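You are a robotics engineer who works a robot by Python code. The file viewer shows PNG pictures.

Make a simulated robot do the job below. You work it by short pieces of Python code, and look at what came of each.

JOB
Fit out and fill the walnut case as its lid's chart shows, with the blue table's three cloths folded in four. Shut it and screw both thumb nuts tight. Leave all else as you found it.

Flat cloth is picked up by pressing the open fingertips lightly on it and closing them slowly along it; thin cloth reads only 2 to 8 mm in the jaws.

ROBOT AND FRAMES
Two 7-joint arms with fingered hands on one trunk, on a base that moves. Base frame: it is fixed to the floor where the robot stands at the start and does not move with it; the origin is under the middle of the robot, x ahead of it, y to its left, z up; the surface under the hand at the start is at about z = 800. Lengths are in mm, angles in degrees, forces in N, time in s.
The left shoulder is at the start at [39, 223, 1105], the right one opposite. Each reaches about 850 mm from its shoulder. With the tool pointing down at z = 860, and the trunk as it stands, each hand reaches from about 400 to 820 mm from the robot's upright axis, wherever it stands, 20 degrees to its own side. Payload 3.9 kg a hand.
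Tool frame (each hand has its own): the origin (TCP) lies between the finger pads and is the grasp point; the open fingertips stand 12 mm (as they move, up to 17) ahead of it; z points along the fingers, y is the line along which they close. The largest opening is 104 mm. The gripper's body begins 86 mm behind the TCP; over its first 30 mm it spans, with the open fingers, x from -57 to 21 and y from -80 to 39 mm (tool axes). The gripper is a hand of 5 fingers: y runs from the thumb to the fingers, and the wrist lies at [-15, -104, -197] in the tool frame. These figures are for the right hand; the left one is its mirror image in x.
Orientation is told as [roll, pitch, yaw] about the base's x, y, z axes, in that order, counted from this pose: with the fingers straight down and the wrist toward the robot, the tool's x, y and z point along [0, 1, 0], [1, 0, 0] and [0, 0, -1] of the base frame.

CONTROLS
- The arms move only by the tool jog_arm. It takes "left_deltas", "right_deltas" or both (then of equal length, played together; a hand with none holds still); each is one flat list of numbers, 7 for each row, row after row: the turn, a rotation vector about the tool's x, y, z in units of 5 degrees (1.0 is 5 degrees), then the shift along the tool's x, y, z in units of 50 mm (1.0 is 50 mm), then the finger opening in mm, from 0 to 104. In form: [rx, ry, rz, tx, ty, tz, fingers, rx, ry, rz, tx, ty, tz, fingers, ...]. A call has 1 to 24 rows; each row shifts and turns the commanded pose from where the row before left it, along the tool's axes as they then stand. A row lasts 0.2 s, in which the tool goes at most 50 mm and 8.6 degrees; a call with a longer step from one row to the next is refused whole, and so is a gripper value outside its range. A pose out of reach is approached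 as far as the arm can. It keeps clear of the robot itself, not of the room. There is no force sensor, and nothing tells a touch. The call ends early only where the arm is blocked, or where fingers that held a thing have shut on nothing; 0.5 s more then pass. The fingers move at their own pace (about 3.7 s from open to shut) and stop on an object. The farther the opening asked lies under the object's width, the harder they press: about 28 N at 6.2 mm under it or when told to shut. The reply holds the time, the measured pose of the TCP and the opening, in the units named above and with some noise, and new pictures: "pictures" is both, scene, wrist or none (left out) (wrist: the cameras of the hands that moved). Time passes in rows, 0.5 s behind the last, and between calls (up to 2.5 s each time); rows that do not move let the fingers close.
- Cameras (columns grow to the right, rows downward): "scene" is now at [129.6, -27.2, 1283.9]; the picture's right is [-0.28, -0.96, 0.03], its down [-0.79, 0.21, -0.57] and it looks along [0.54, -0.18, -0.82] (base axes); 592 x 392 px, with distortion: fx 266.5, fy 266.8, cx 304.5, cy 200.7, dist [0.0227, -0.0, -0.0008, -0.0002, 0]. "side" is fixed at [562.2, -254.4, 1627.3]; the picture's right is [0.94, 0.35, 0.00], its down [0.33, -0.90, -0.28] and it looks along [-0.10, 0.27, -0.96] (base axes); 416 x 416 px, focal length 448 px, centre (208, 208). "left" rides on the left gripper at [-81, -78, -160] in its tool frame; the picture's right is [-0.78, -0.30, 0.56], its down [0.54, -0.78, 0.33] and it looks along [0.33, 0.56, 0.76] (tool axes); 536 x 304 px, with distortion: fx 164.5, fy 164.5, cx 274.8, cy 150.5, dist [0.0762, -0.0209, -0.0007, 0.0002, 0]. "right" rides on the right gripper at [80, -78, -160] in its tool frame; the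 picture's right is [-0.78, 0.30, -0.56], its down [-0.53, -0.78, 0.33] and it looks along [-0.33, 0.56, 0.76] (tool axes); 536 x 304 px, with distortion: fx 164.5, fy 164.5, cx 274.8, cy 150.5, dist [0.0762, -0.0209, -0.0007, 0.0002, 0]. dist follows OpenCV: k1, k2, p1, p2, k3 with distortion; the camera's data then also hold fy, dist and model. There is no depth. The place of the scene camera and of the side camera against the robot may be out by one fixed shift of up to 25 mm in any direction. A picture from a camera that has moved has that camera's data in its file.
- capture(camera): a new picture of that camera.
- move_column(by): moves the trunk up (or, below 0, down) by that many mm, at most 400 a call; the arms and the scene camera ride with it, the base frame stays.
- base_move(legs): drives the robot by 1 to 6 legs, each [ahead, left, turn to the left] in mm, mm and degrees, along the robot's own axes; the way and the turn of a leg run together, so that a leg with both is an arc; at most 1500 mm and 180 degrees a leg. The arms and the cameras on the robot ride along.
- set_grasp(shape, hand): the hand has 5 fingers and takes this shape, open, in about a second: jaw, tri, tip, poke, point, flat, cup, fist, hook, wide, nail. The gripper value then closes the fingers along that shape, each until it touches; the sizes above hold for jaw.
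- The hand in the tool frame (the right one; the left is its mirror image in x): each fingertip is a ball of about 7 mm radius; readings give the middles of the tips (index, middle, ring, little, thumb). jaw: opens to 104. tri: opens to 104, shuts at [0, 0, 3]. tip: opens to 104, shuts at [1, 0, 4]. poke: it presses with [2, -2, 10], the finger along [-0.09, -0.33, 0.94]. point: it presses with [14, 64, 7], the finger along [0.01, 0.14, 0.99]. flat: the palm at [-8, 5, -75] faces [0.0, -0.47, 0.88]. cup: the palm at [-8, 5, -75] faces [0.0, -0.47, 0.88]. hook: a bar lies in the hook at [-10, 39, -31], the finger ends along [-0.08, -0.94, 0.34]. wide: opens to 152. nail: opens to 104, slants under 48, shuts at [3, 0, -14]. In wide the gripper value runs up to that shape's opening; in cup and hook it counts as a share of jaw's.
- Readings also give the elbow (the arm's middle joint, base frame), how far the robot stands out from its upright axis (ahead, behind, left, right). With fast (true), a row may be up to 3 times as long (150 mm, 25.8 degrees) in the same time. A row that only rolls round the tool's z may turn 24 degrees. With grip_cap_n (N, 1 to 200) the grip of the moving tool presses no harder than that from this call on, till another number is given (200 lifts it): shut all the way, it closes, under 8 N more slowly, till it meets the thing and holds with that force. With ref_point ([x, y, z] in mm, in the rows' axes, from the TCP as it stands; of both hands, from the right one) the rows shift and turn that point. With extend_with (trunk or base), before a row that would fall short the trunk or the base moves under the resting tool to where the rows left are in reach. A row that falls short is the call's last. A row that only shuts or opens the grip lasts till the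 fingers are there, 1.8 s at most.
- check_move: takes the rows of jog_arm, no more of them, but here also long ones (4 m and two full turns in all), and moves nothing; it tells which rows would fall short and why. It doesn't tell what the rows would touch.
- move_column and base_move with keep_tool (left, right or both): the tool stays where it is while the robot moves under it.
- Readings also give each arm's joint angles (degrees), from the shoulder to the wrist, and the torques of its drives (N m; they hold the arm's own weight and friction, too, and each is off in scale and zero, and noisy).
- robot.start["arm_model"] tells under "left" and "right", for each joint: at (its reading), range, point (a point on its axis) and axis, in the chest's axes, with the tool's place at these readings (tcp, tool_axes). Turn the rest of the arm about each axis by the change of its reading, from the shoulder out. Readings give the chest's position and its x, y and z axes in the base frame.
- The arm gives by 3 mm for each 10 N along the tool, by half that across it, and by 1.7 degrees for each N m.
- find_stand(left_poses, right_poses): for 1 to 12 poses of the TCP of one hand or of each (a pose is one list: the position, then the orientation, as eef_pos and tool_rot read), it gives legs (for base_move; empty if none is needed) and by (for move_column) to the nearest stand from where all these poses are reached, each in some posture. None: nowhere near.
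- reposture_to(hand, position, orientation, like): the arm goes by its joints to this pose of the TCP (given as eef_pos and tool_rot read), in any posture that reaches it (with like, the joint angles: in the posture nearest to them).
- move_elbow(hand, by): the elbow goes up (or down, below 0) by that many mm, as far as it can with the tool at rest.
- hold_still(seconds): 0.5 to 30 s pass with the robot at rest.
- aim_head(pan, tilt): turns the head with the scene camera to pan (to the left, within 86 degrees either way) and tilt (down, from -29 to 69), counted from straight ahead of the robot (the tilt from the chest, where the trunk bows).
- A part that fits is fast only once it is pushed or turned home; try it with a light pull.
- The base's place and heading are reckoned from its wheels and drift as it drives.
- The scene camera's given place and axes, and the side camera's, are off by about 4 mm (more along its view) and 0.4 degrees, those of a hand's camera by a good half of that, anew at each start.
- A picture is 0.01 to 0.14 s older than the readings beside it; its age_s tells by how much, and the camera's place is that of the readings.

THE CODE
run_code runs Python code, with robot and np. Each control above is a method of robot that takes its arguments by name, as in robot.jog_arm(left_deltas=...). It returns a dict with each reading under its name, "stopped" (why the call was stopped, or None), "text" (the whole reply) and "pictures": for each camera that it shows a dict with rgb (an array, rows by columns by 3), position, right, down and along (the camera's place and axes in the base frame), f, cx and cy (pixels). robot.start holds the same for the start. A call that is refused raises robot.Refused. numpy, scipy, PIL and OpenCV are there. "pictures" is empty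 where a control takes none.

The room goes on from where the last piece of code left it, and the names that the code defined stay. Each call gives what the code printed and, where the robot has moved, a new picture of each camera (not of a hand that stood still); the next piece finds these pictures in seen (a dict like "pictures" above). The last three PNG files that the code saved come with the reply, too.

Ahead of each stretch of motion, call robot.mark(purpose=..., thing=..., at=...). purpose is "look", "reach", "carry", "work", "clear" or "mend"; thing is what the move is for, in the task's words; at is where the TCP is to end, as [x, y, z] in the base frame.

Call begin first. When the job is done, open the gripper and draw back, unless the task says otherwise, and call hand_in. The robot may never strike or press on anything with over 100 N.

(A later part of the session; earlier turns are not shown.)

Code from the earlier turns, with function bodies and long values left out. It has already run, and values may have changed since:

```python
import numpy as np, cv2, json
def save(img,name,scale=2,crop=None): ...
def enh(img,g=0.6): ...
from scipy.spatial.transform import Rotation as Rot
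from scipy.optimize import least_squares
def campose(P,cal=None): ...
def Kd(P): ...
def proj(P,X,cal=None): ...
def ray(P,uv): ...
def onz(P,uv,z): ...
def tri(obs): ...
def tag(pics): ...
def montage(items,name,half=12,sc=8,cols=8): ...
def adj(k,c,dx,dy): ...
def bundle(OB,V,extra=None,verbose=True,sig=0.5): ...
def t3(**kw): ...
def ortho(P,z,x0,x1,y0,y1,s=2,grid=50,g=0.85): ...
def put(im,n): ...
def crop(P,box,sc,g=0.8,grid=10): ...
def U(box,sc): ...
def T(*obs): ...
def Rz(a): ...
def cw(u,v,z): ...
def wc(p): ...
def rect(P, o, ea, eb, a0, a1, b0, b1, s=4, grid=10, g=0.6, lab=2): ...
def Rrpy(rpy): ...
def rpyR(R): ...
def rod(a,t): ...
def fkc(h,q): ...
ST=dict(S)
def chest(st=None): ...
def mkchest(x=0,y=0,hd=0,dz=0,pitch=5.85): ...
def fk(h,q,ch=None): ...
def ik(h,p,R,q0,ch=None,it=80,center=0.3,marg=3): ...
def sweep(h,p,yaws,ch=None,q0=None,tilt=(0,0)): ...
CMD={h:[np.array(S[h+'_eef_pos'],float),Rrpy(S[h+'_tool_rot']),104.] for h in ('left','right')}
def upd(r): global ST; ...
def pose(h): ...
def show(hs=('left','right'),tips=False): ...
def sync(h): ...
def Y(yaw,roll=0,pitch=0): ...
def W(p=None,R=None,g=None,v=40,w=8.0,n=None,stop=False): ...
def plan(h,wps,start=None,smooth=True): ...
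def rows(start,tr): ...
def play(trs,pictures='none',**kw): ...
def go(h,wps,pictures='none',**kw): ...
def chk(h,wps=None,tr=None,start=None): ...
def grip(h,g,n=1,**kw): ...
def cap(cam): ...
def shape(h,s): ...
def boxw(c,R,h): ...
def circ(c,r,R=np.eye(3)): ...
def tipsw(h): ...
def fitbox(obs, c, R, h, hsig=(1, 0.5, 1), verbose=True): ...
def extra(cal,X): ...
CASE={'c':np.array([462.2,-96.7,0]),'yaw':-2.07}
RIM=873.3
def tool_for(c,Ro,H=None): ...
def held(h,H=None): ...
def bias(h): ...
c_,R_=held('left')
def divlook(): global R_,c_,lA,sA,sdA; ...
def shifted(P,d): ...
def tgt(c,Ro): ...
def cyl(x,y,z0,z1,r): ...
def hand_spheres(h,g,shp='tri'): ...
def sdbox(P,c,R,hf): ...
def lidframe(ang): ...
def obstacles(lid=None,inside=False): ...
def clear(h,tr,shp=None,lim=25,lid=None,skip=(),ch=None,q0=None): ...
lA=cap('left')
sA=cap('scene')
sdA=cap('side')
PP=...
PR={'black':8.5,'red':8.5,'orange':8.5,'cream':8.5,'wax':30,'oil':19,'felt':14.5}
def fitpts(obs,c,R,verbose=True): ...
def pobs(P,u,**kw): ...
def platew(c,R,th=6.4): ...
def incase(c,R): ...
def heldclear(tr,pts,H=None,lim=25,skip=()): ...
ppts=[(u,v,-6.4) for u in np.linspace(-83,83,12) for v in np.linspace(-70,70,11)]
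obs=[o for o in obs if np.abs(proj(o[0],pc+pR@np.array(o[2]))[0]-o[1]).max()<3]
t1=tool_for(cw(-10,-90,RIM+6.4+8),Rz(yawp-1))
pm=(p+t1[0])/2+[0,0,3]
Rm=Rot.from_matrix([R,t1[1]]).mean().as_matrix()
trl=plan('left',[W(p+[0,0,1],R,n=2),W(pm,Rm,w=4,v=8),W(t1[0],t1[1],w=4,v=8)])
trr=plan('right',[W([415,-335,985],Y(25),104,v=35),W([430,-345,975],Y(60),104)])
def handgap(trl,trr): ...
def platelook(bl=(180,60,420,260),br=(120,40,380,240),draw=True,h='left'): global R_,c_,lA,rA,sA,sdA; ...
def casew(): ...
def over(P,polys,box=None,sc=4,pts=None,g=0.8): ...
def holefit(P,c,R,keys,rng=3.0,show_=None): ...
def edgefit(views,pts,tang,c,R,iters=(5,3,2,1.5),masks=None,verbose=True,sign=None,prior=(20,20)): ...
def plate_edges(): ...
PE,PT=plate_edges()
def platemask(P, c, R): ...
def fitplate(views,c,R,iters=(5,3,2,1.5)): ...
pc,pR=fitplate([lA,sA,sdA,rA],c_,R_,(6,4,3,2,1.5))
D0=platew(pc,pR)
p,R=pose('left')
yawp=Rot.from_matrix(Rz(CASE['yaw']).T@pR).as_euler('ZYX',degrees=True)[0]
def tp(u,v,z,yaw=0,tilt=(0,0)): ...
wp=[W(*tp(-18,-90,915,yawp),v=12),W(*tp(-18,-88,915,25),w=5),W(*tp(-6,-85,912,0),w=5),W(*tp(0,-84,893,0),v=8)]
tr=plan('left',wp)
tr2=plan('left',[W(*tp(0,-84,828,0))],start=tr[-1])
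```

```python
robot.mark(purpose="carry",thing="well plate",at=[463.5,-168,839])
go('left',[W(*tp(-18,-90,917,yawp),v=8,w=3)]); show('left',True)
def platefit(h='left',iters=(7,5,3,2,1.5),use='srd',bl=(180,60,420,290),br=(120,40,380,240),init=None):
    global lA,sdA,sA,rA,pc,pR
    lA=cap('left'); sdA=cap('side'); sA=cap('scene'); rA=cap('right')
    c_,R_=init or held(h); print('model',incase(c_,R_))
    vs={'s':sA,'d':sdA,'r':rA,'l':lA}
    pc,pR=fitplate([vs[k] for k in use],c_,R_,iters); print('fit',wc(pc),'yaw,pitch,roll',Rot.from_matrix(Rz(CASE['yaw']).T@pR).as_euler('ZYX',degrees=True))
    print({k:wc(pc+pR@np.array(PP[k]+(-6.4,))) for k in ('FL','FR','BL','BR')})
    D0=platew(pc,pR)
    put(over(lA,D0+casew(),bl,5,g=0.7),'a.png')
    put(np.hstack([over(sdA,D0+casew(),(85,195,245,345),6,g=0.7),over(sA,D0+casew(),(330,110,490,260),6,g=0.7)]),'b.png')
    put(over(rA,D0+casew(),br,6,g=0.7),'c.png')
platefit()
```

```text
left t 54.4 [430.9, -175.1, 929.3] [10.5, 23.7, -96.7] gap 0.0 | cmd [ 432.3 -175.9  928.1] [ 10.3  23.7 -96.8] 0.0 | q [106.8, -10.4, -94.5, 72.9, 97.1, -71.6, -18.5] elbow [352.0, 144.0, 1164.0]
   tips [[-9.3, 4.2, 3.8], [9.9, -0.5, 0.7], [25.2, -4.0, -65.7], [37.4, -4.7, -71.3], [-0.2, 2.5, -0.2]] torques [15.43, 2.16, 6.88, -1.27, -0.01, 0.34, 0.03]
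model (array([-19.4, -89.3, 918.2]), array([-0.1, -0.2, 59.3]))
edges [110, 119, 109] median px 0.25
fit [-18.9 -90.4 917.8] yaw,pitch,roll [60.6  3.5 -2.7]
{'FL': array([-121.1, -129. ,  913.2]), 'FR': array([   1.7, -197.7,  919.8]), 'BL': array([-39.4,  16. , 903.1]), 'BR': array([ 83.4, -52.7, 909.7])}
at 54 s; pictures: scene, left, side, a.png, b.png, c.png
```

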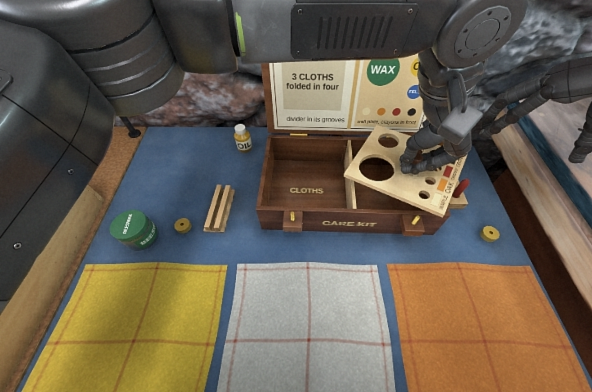

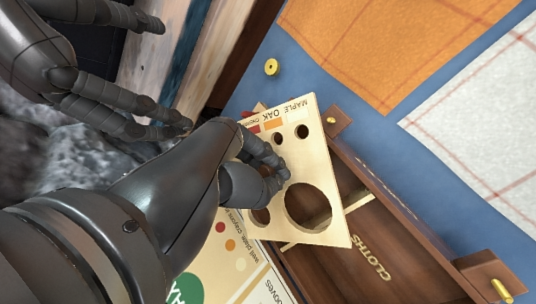

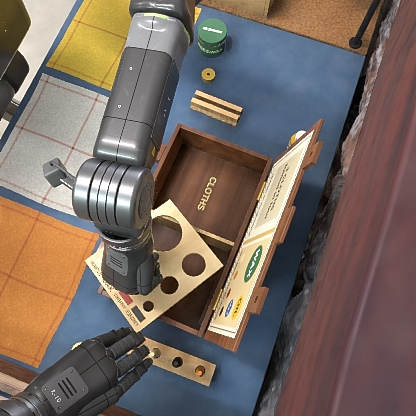

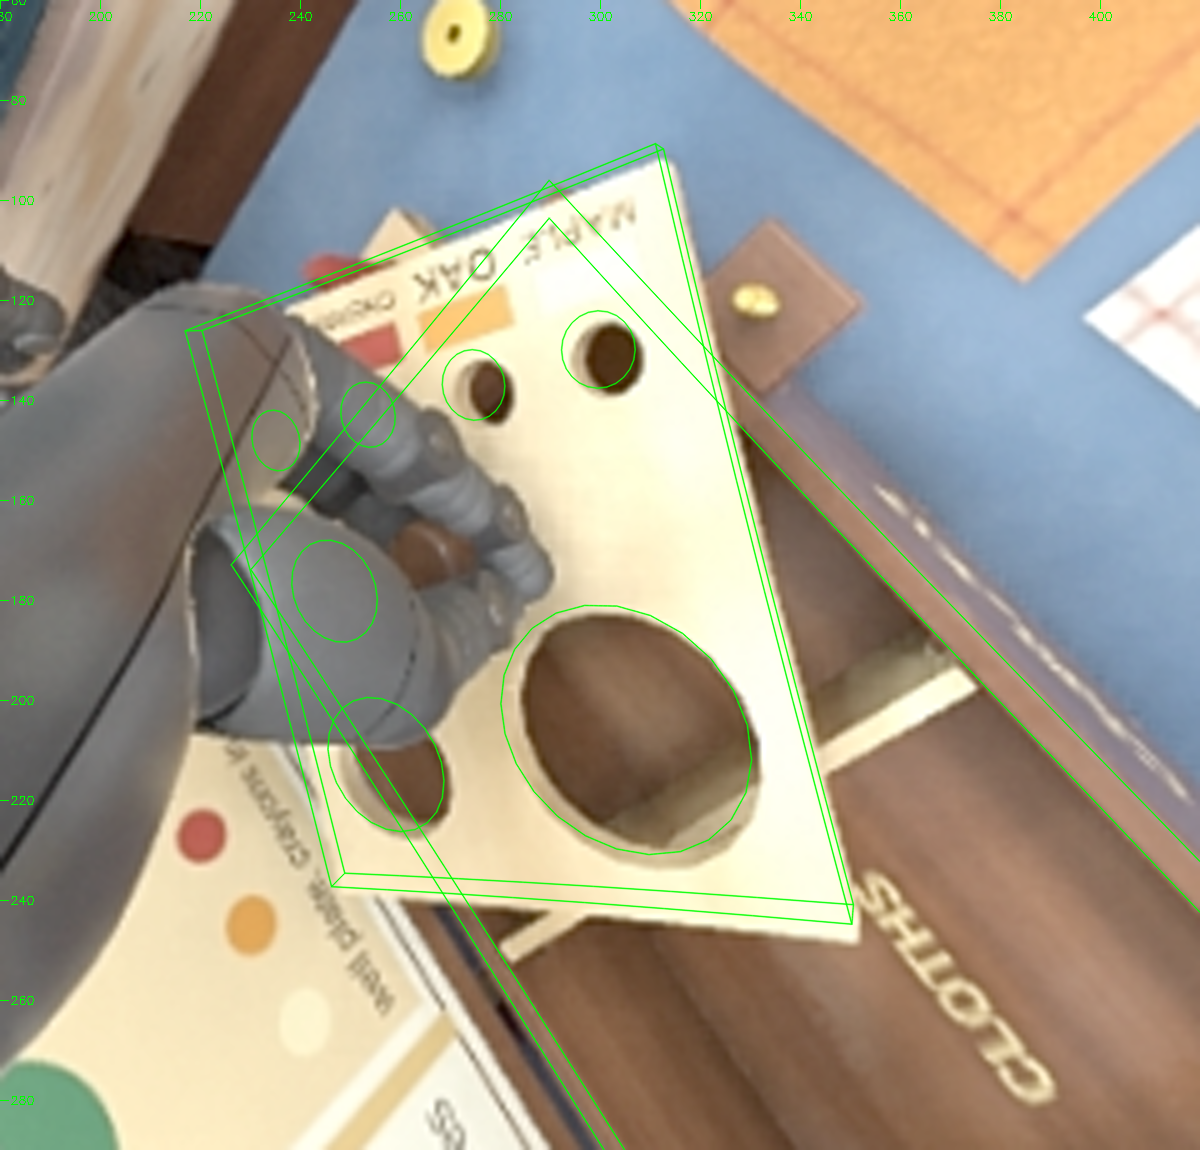

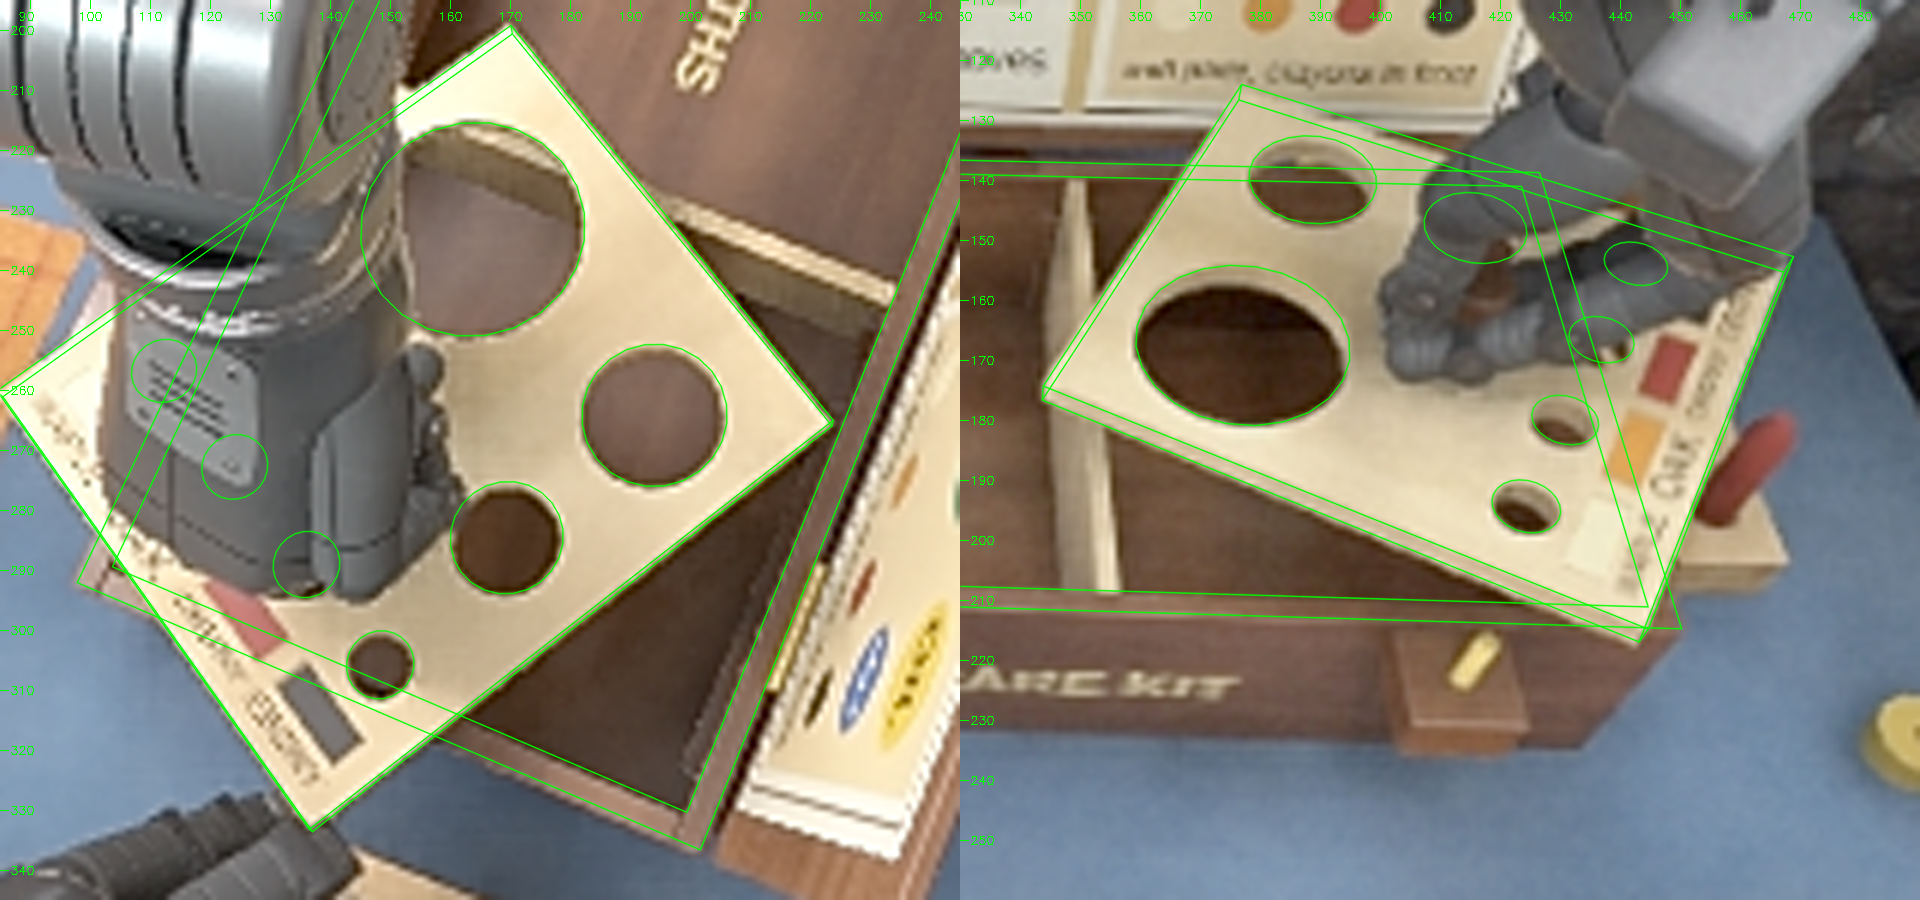

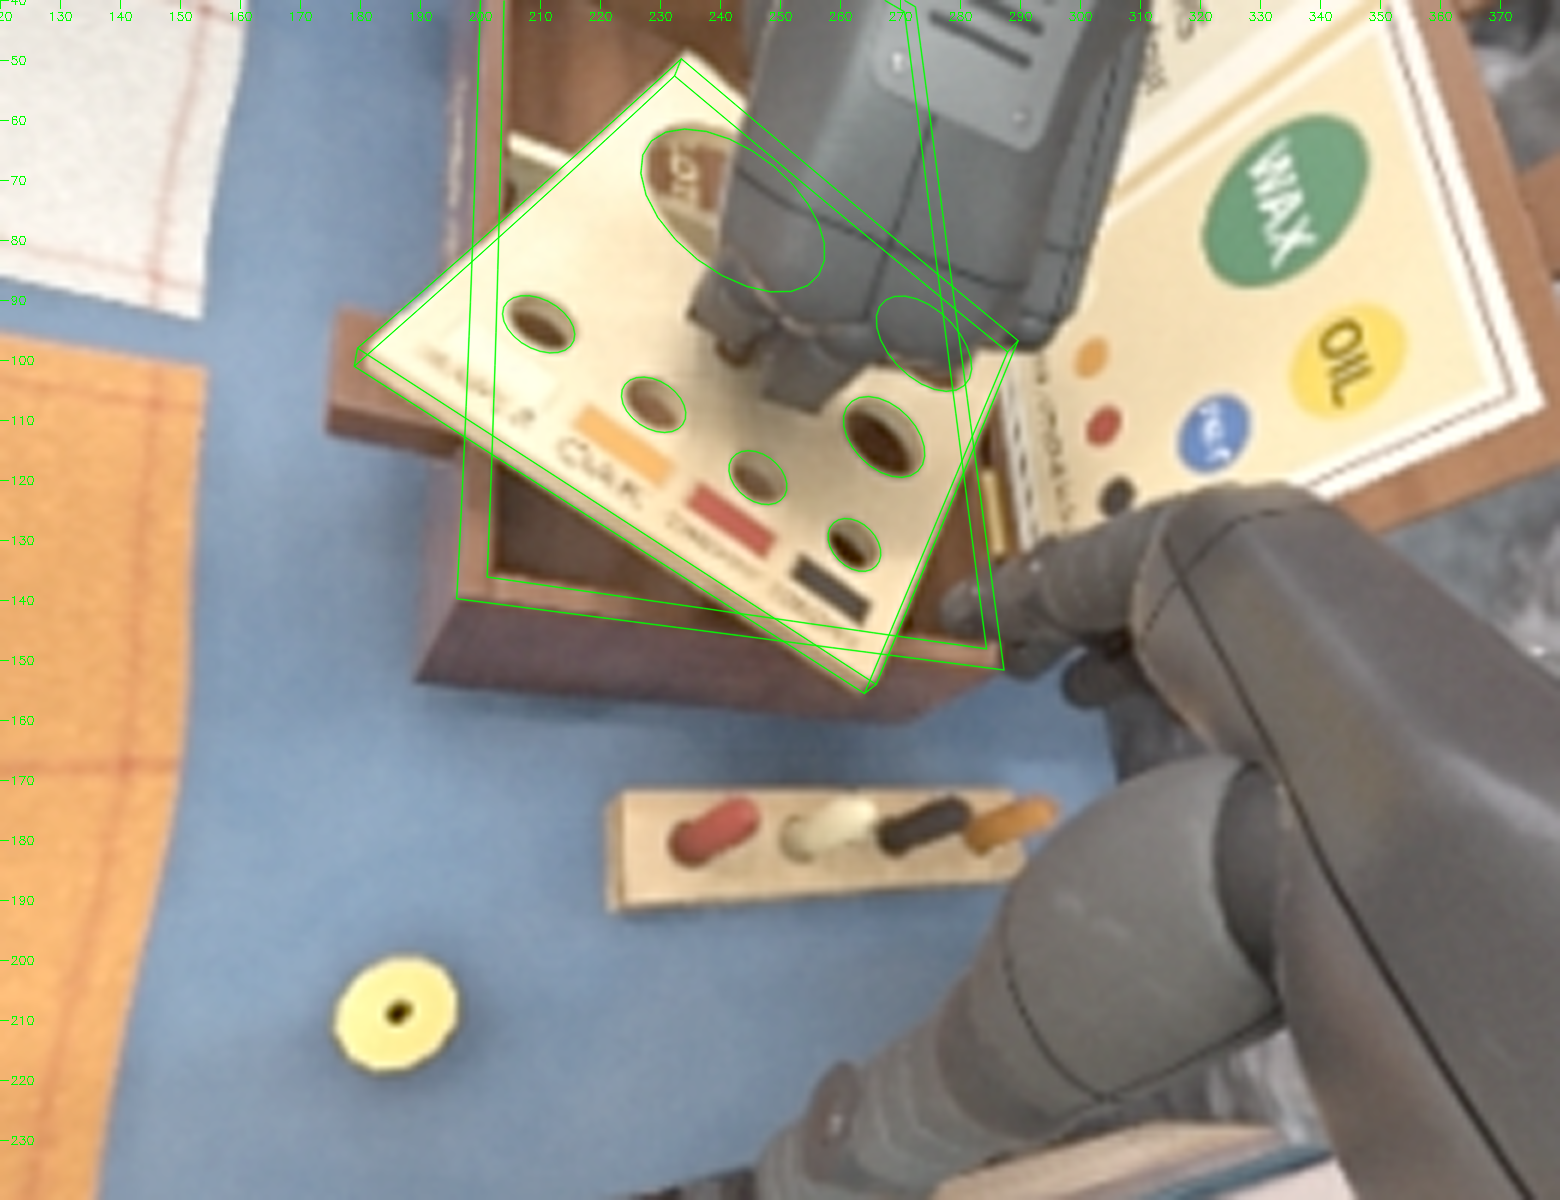

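```python
p,R=pose('left'); HOLD=(R.T@(pc-p),R.T@pR); db,dRb=bias('left')
def tp(u,v,z,yaw=0,pitch=0,roll=0,h='left'):
    pt,Rt=tool_for(cw(u,v,z),Rz(CASE['yaw'])@Rot.from_euler('ZYX',[yaw,pitch,roll],degrees=True).as_matrix()); return pt-db,dRb.T@Rt
wp=[W(*tp(-20,-88,919,28,3,-2),w=5),W(*tp(-8,-85,915,0,2,-1.5),w=5),W(*tp(-1,-84,897,0,2,-1.5),v=7)]
tr=plan('left',wp); print(chk('left',tr=tr)); clear('left',tr); heldclear(tr,ppts); handgap(tr,[CMD['right']])
play({'left':tr}); show('left',True); platefit()
```

```text
every row is in reach
left fingertips at the last pose, as now bent (base frame): [[459.0, -161.0, 902.0], [468.0, -177.0, 910.0], [444.0, -190.0, 973.0], [447.0, -201.0, 980.0], [462.0, -168.0, 908.0]]
ik err 0.0 margin 11 end q [100. -12. -91.  61. 105. -82. -91.] {}
held {'lid': (11.8, 4), 'front': (17.6, 16), 'back': (11.3, 16), 'rwall': (14.9, 16), 'div': (15.4, 16), 'studR': (8.4, 15)}
hands (30, 'palm', 'finger', 0)
left t 58.1 [463.2, -168.3, 908.7] [9.9, 25.2, -157.7] gap 0.0 | cmd [ 464.6 -168.2  907.7] [   9.9   25.4 -157.6] 0.0 | q [98.2, -11.3, -88.1, 61.4, 102.8, -83.3, -90.5] elbow [356.0, 139.0, 1120.0]
   tips [[-9.3, 4.2, 3.8], [9.9, -0.5, 0.7], [25.2, -4.0, -65.7], [37.4, -4.7, -71.3], [-0.2, 2.5, -0.2]] torques [16.2, 0.93, 5.79, 0.05, 0.26, 0.34, 0.06]
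model (array([ -1. , -84.9, 896.9]), array([-1.6,  2.3, -0.1]))
edges [80, 99, 88] median px 0.34
fit [  1.6 -86.5 897.5] yaw,pitch,roll [-0.5  1.5 -1.3]
{'FL': array([-81.4, -15.5, 891.7]), 'FR': array([ -82.6, -156.3,  894.9]), 'BL': array([ 85.3, -17. , 887.3]), 'BR': array([  84.2, -157.7,  890.5])}
at 58 s; pictures: scene, left, side, a.png, b.png, c.png
```

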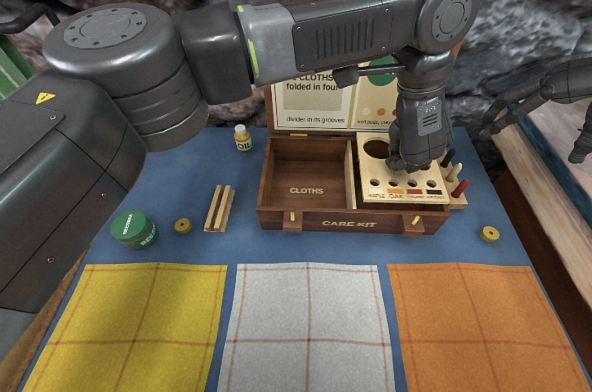

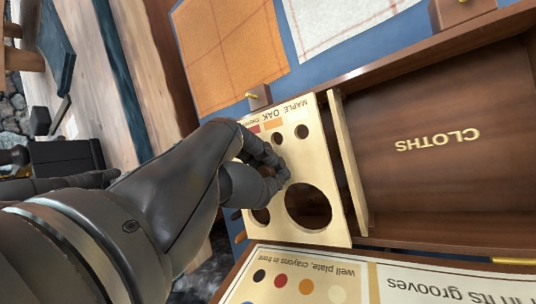

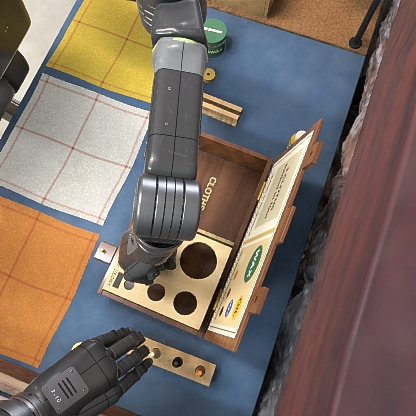

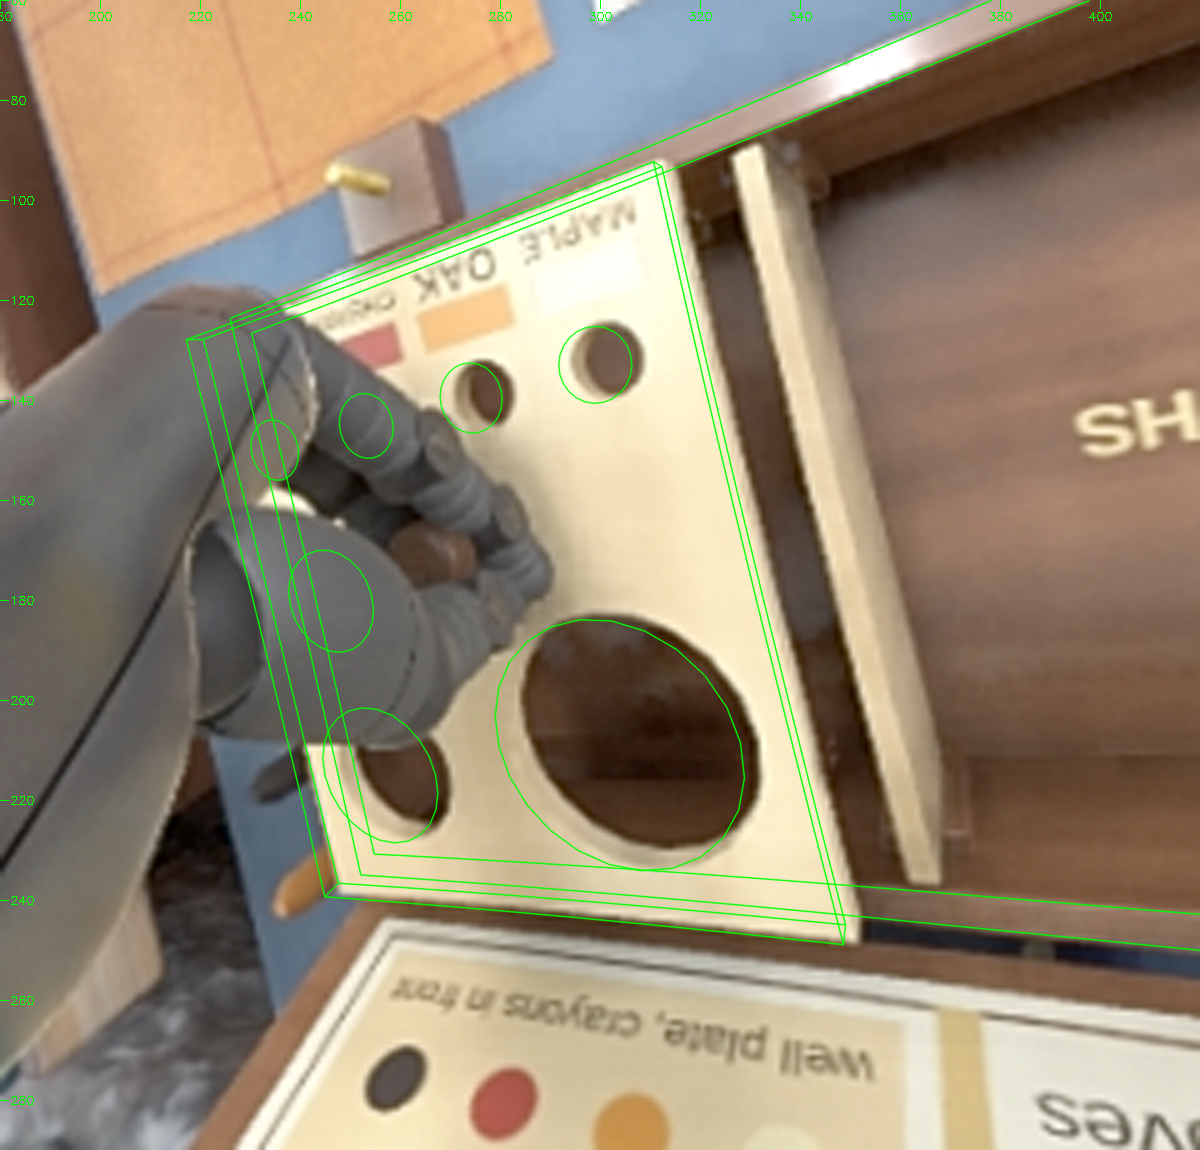

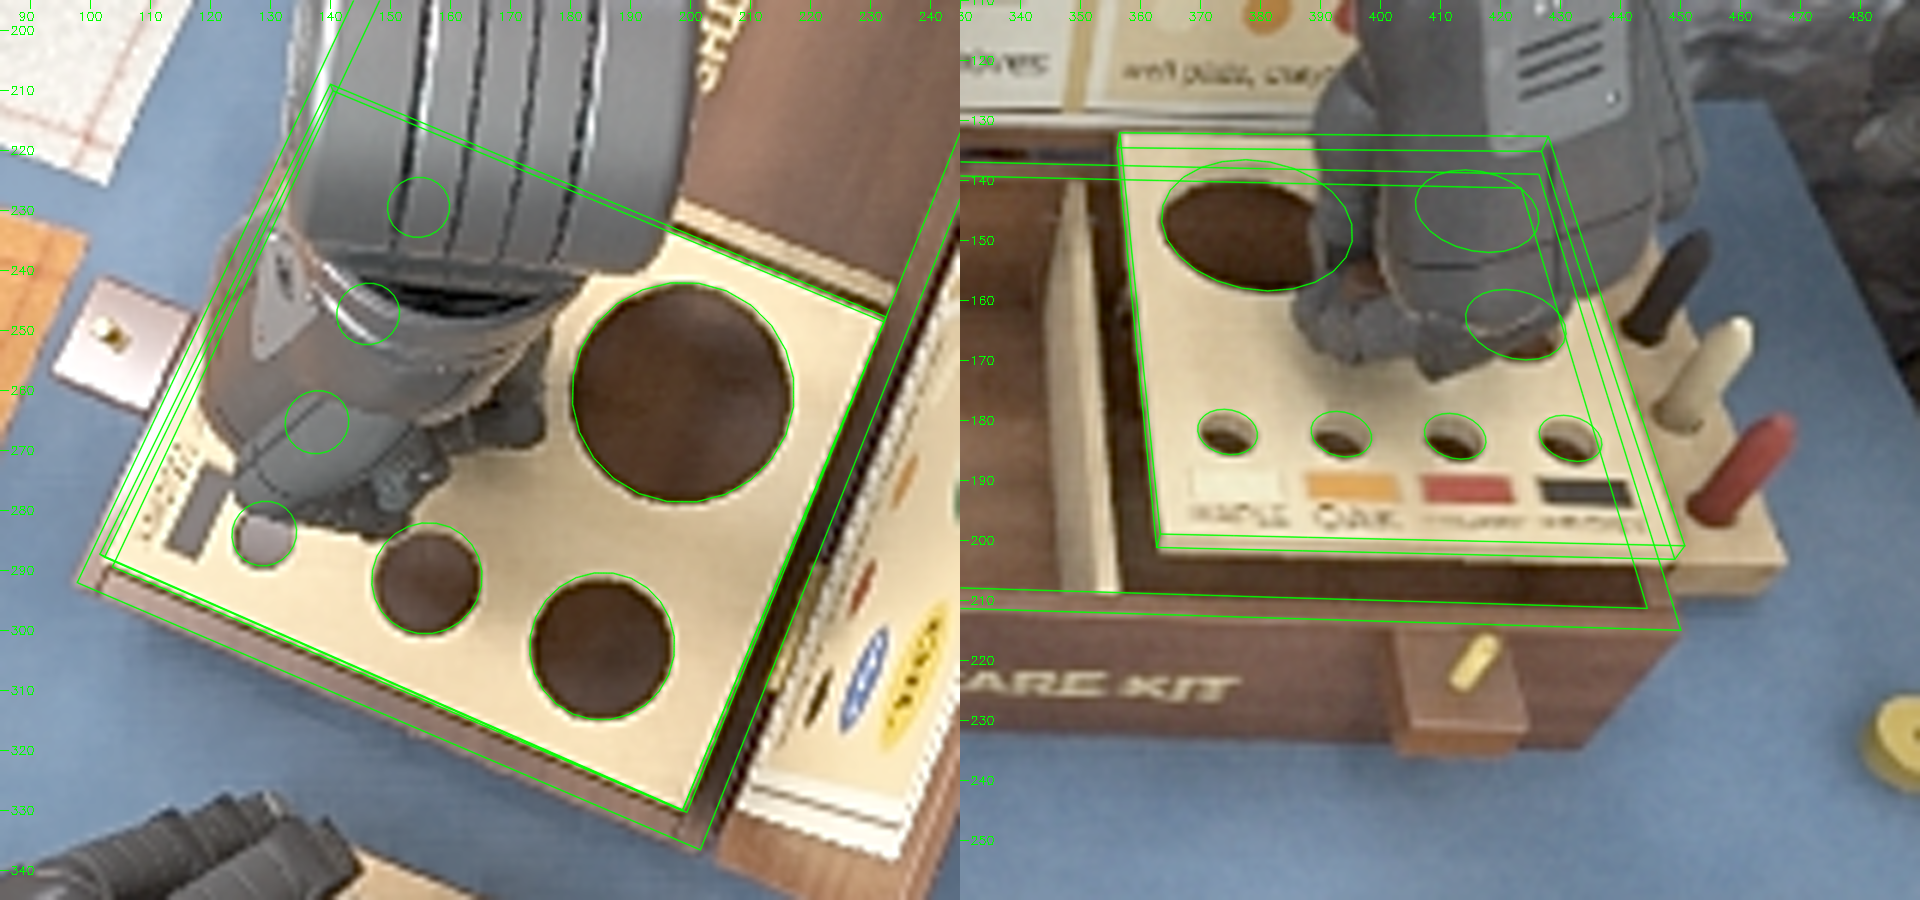

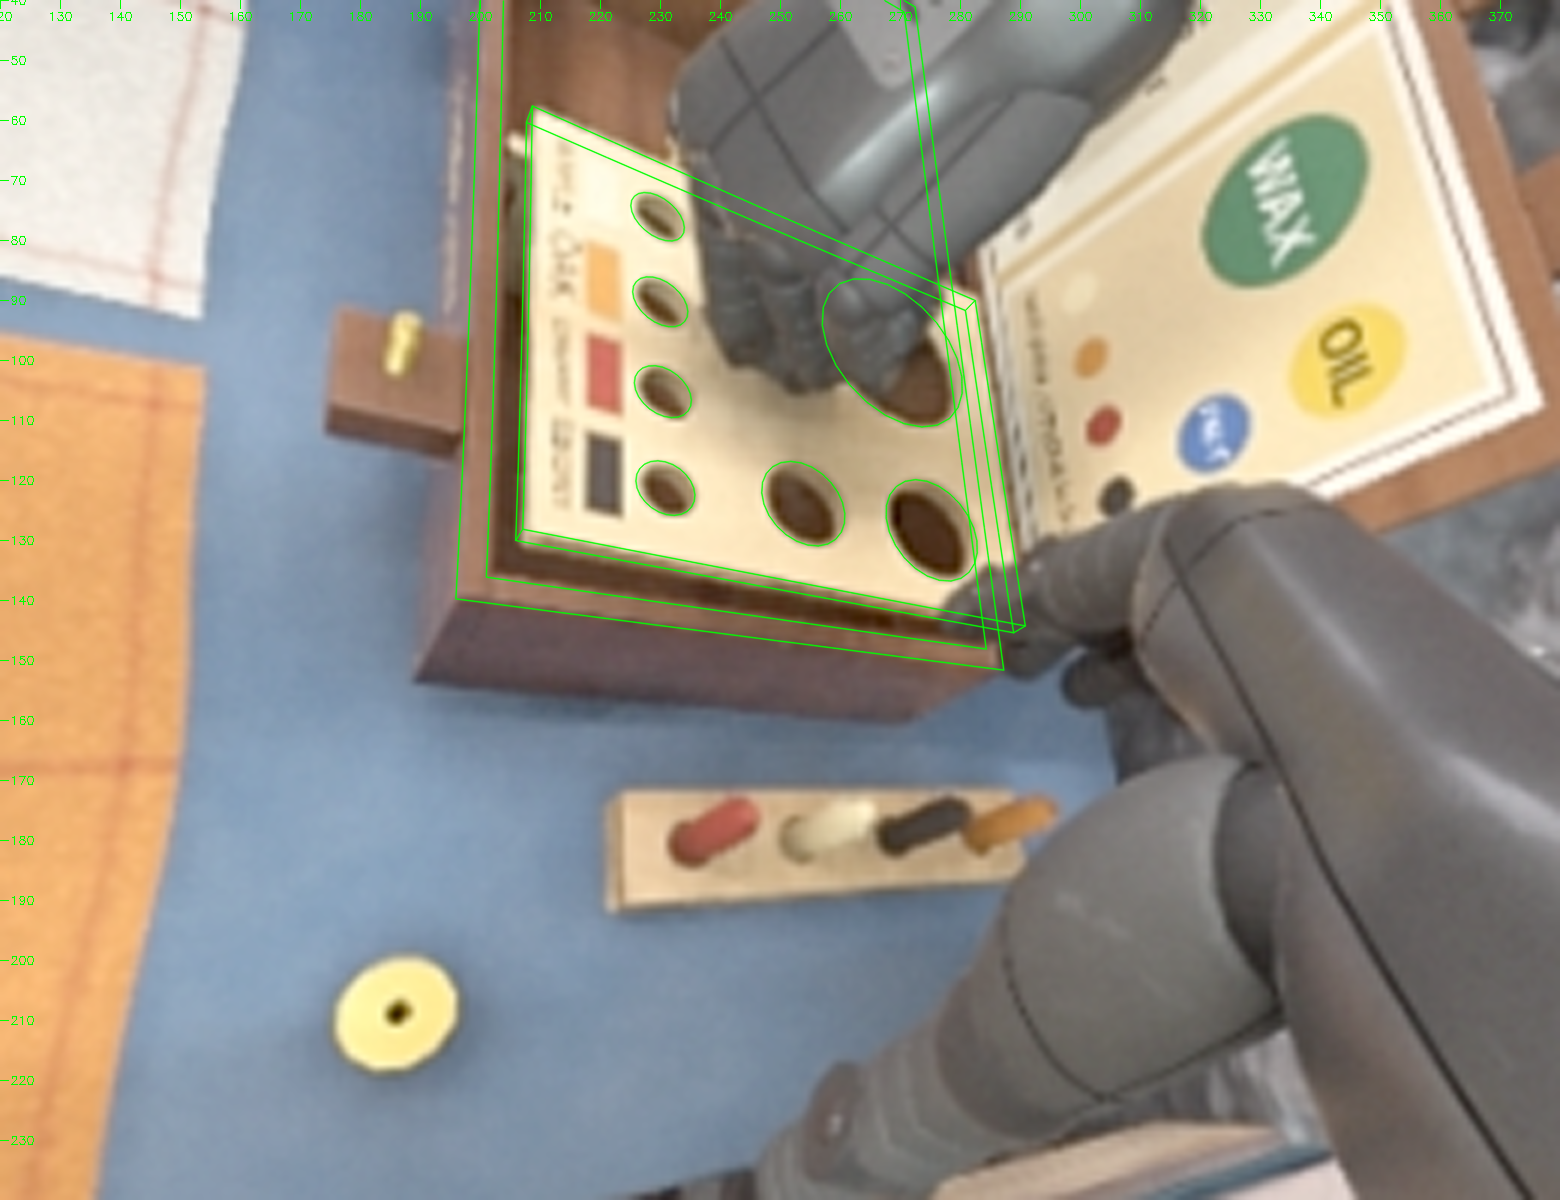

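```python
p,R=pose('left'); HOLD=(R.T@(pc-p),R.T@pR); db,dRb=bias('left')
wp=[W(*tp(-2.5,-83.5,888,0,3,-1),v=5),W(*tp(-2.5,-83.5,879.5,0,3,-1),v=5),W(*tp(0.5,-84,879,0,3,-1),v=3),W(*tp(0.3,-84.5,872,0,2,-0.5),v=4)]
go('left',wp); show('left',True); platefit(iters=(4,3,2,1.5))
```

```text
left t 60.2 [462.1, -166.0, 883.3] [8.8, 25.2, -157.7] gap 0.0 | cmd [ 463.4 -166.3  882.4] [   8.8   25.3 -157.6] 0.0 | q [95.7, -11.5, -89.5, 61.3, 101.2, -82.3, -90.3] elbow [356.0, 138.0, 1106.0]
   tips [[-9.3, 4.2, 3.8], [9.9, -0.5, 0.7], [25.2, -4.0, -65.7], [37.4, -4.7, -71.3], [-0.2, 2.5, -0.2]] torques [16.37, 1.12, 6.09, 0.61, 0.28, 0.27, 0.1]
model (array([  0.4, -84. , 871.9]), array([-0.4,  1.9, -0. ]))
edges [79, 97, 96] median px 0.30
fit [  0.2 -84.  871.8] yaw,pitch,roll [-0.   1.9 -0.3]
{'FL': array([-83.4, -13.6, 867.8]), 'FR': array([ -83.4, -154.4,  868.5]), 'BL': array([ 83.3, -13.7, 862.2]), 'BR': array([  83.3, -154.5,  863. ])}
at 60 s; pictures: scene, left, side, a.png, b.png, c.png
```

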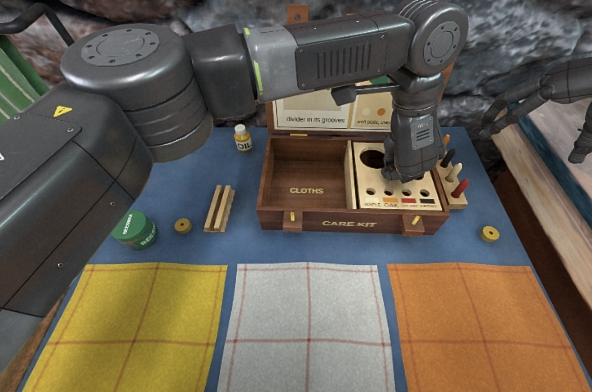

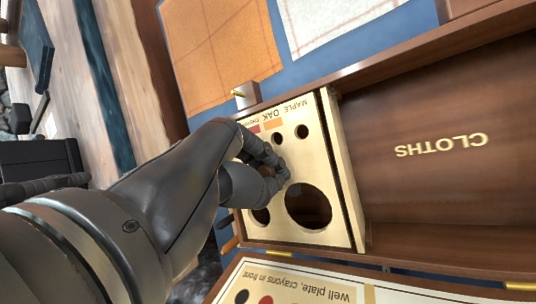

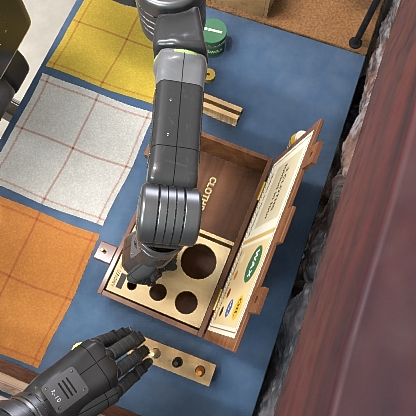

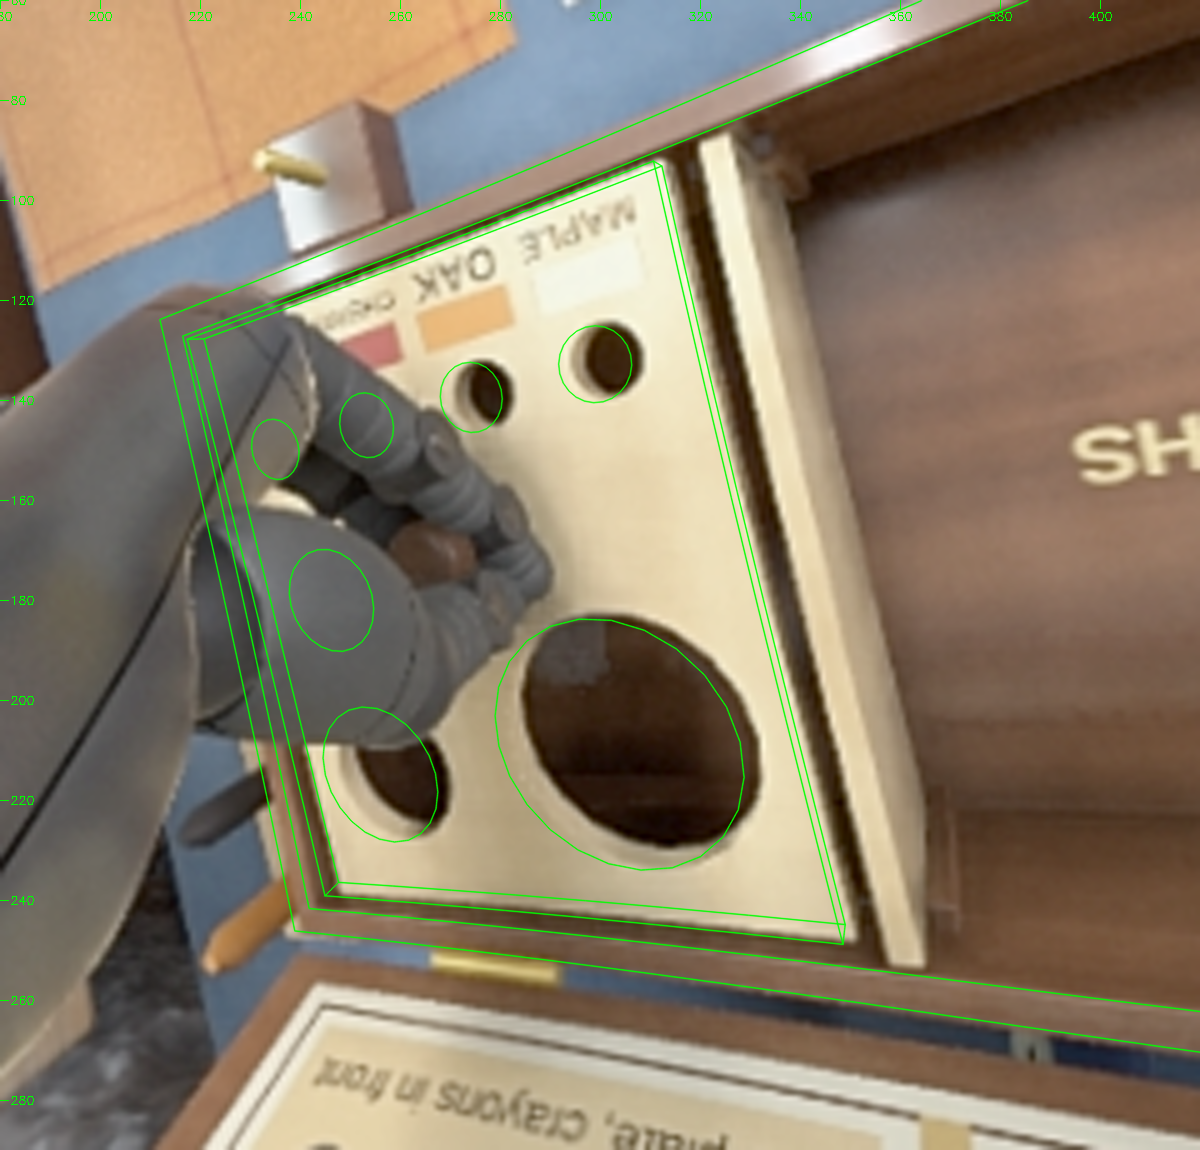

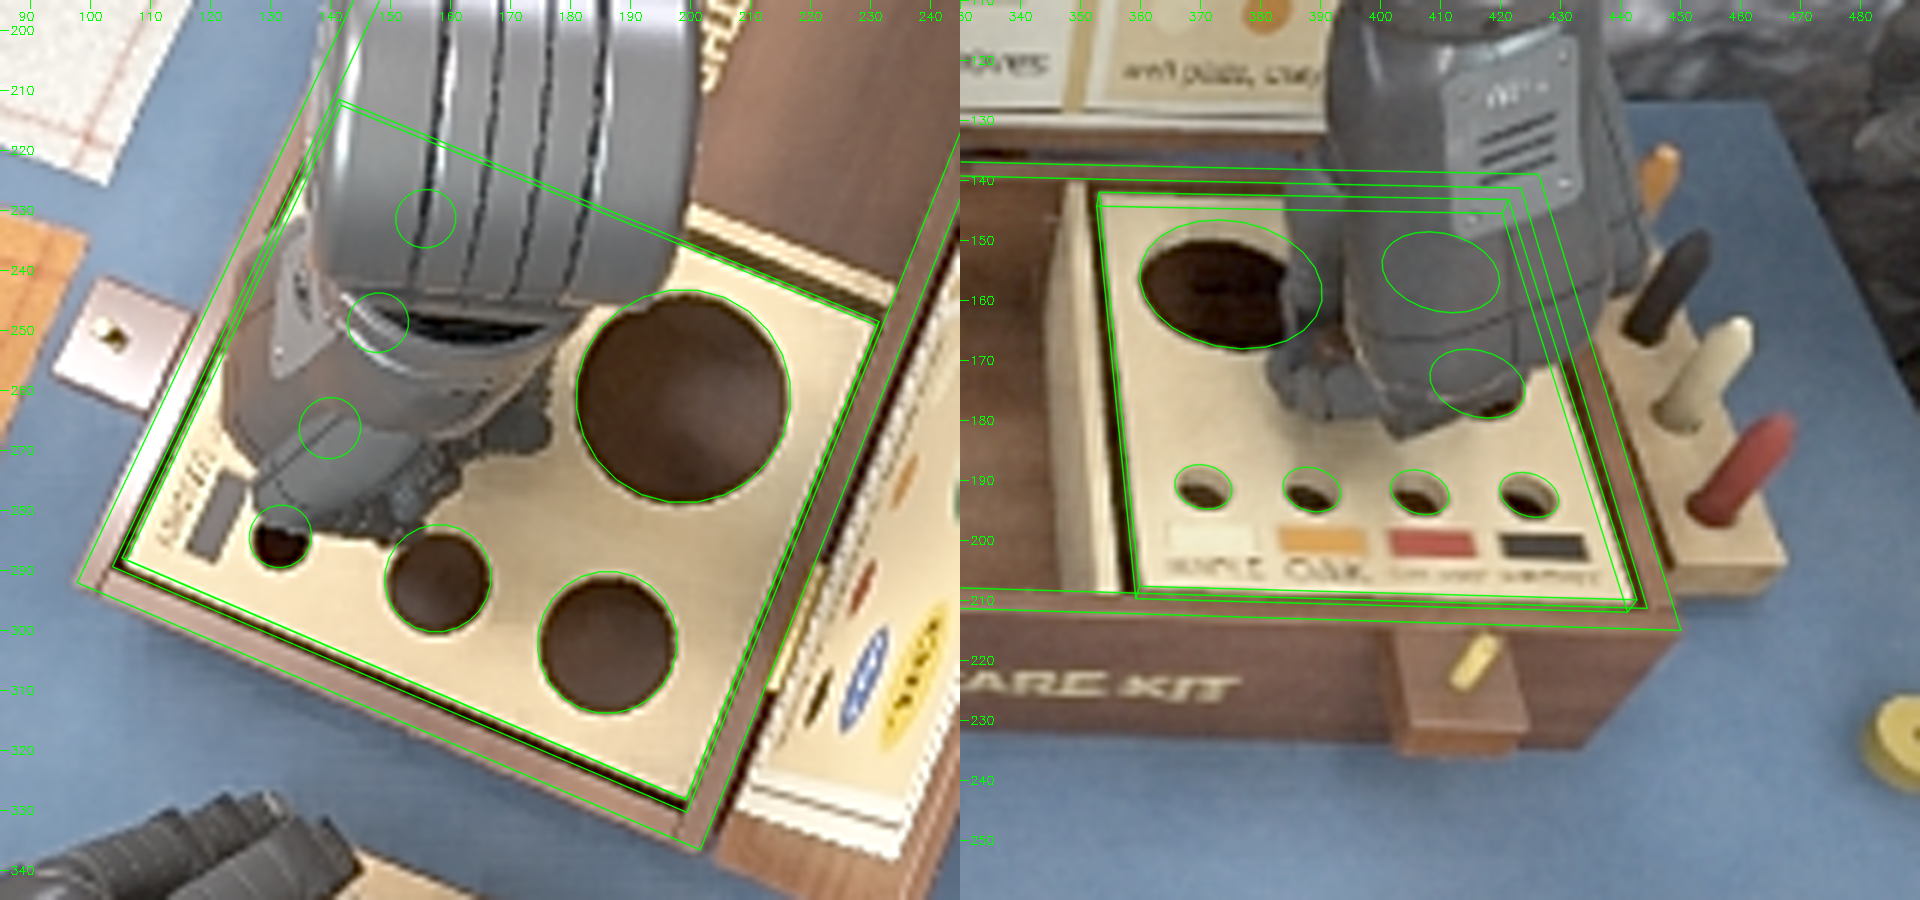

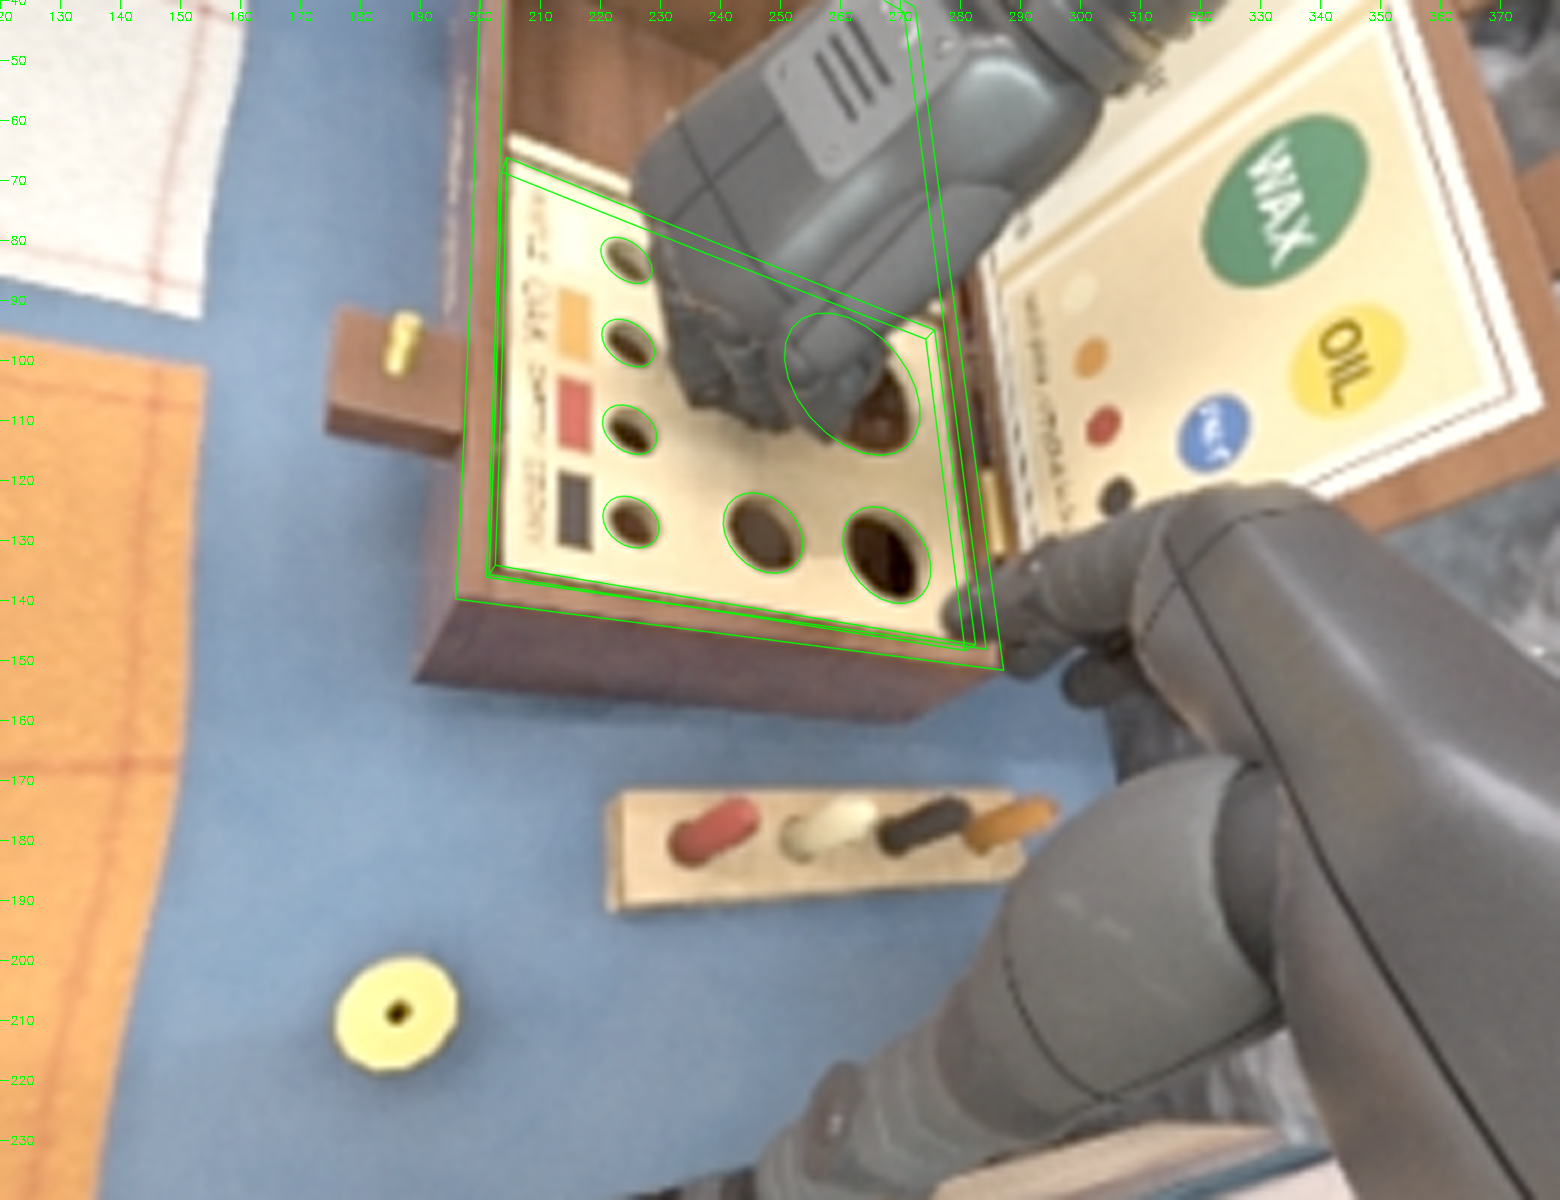

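```python
p,R=pose('left'); HOLD=(R.T@(pc-p),R.T@pR); db,dRb=bias('left')
wp=[W(*tp(0,-86.3,870,0,0.5,0),v=3),W(*tp(0,-86.3,858,0,0,0),v=4),W(*tp(0,-86,845,0,0,0),v=6)]
go('left',wp); show('left',True); platefit(iters=(4,3,2,1.5))
```

```text
left t 62.1 [461.1, -167.7, 856.9] [9.4, 27.2, -157.4] gap 0.0 | cmd [ 462.8 -168.4  855.8] [   9.4   27.1 -157.3] 0.0 | q [93.4, -11.4, -91.5, 63.1, 97.6, -79.2, -88.9] elbow [356.0, 138.0, 1092.0]
   tips [[-9.3, 4.2, 3.8], [9.9, -0.5, 0.7], [25.2, -4.0, -65.7], [37.4, -4.7, -71.3], [-0.2, 2.5, -0.2]] torques [15.62, -0.61, 5.78, 0.33, 0.21, 0.3, 0.01]
model (array([ -0.4, -85.6, 845.2]), array([ 0. , -0.1,  0. ]))
edges [66, 67, 57] median px 0.27
fit [  0.5 -85.9 844.7] yaw,pitch,roll [-0.2 -0.4 -0.4]
{'FL': array([-82.7, -15.2, 837.2]), 'FR': array([ -83.1, -156. ,  838.3]), 'BL': array([ 84.1, -15.8, 838.3]), 'BR': array([  83.7, -156.6,  839.3])}
at 62 s; pictures: scene, left, side, a.png, b.png, c.png
```

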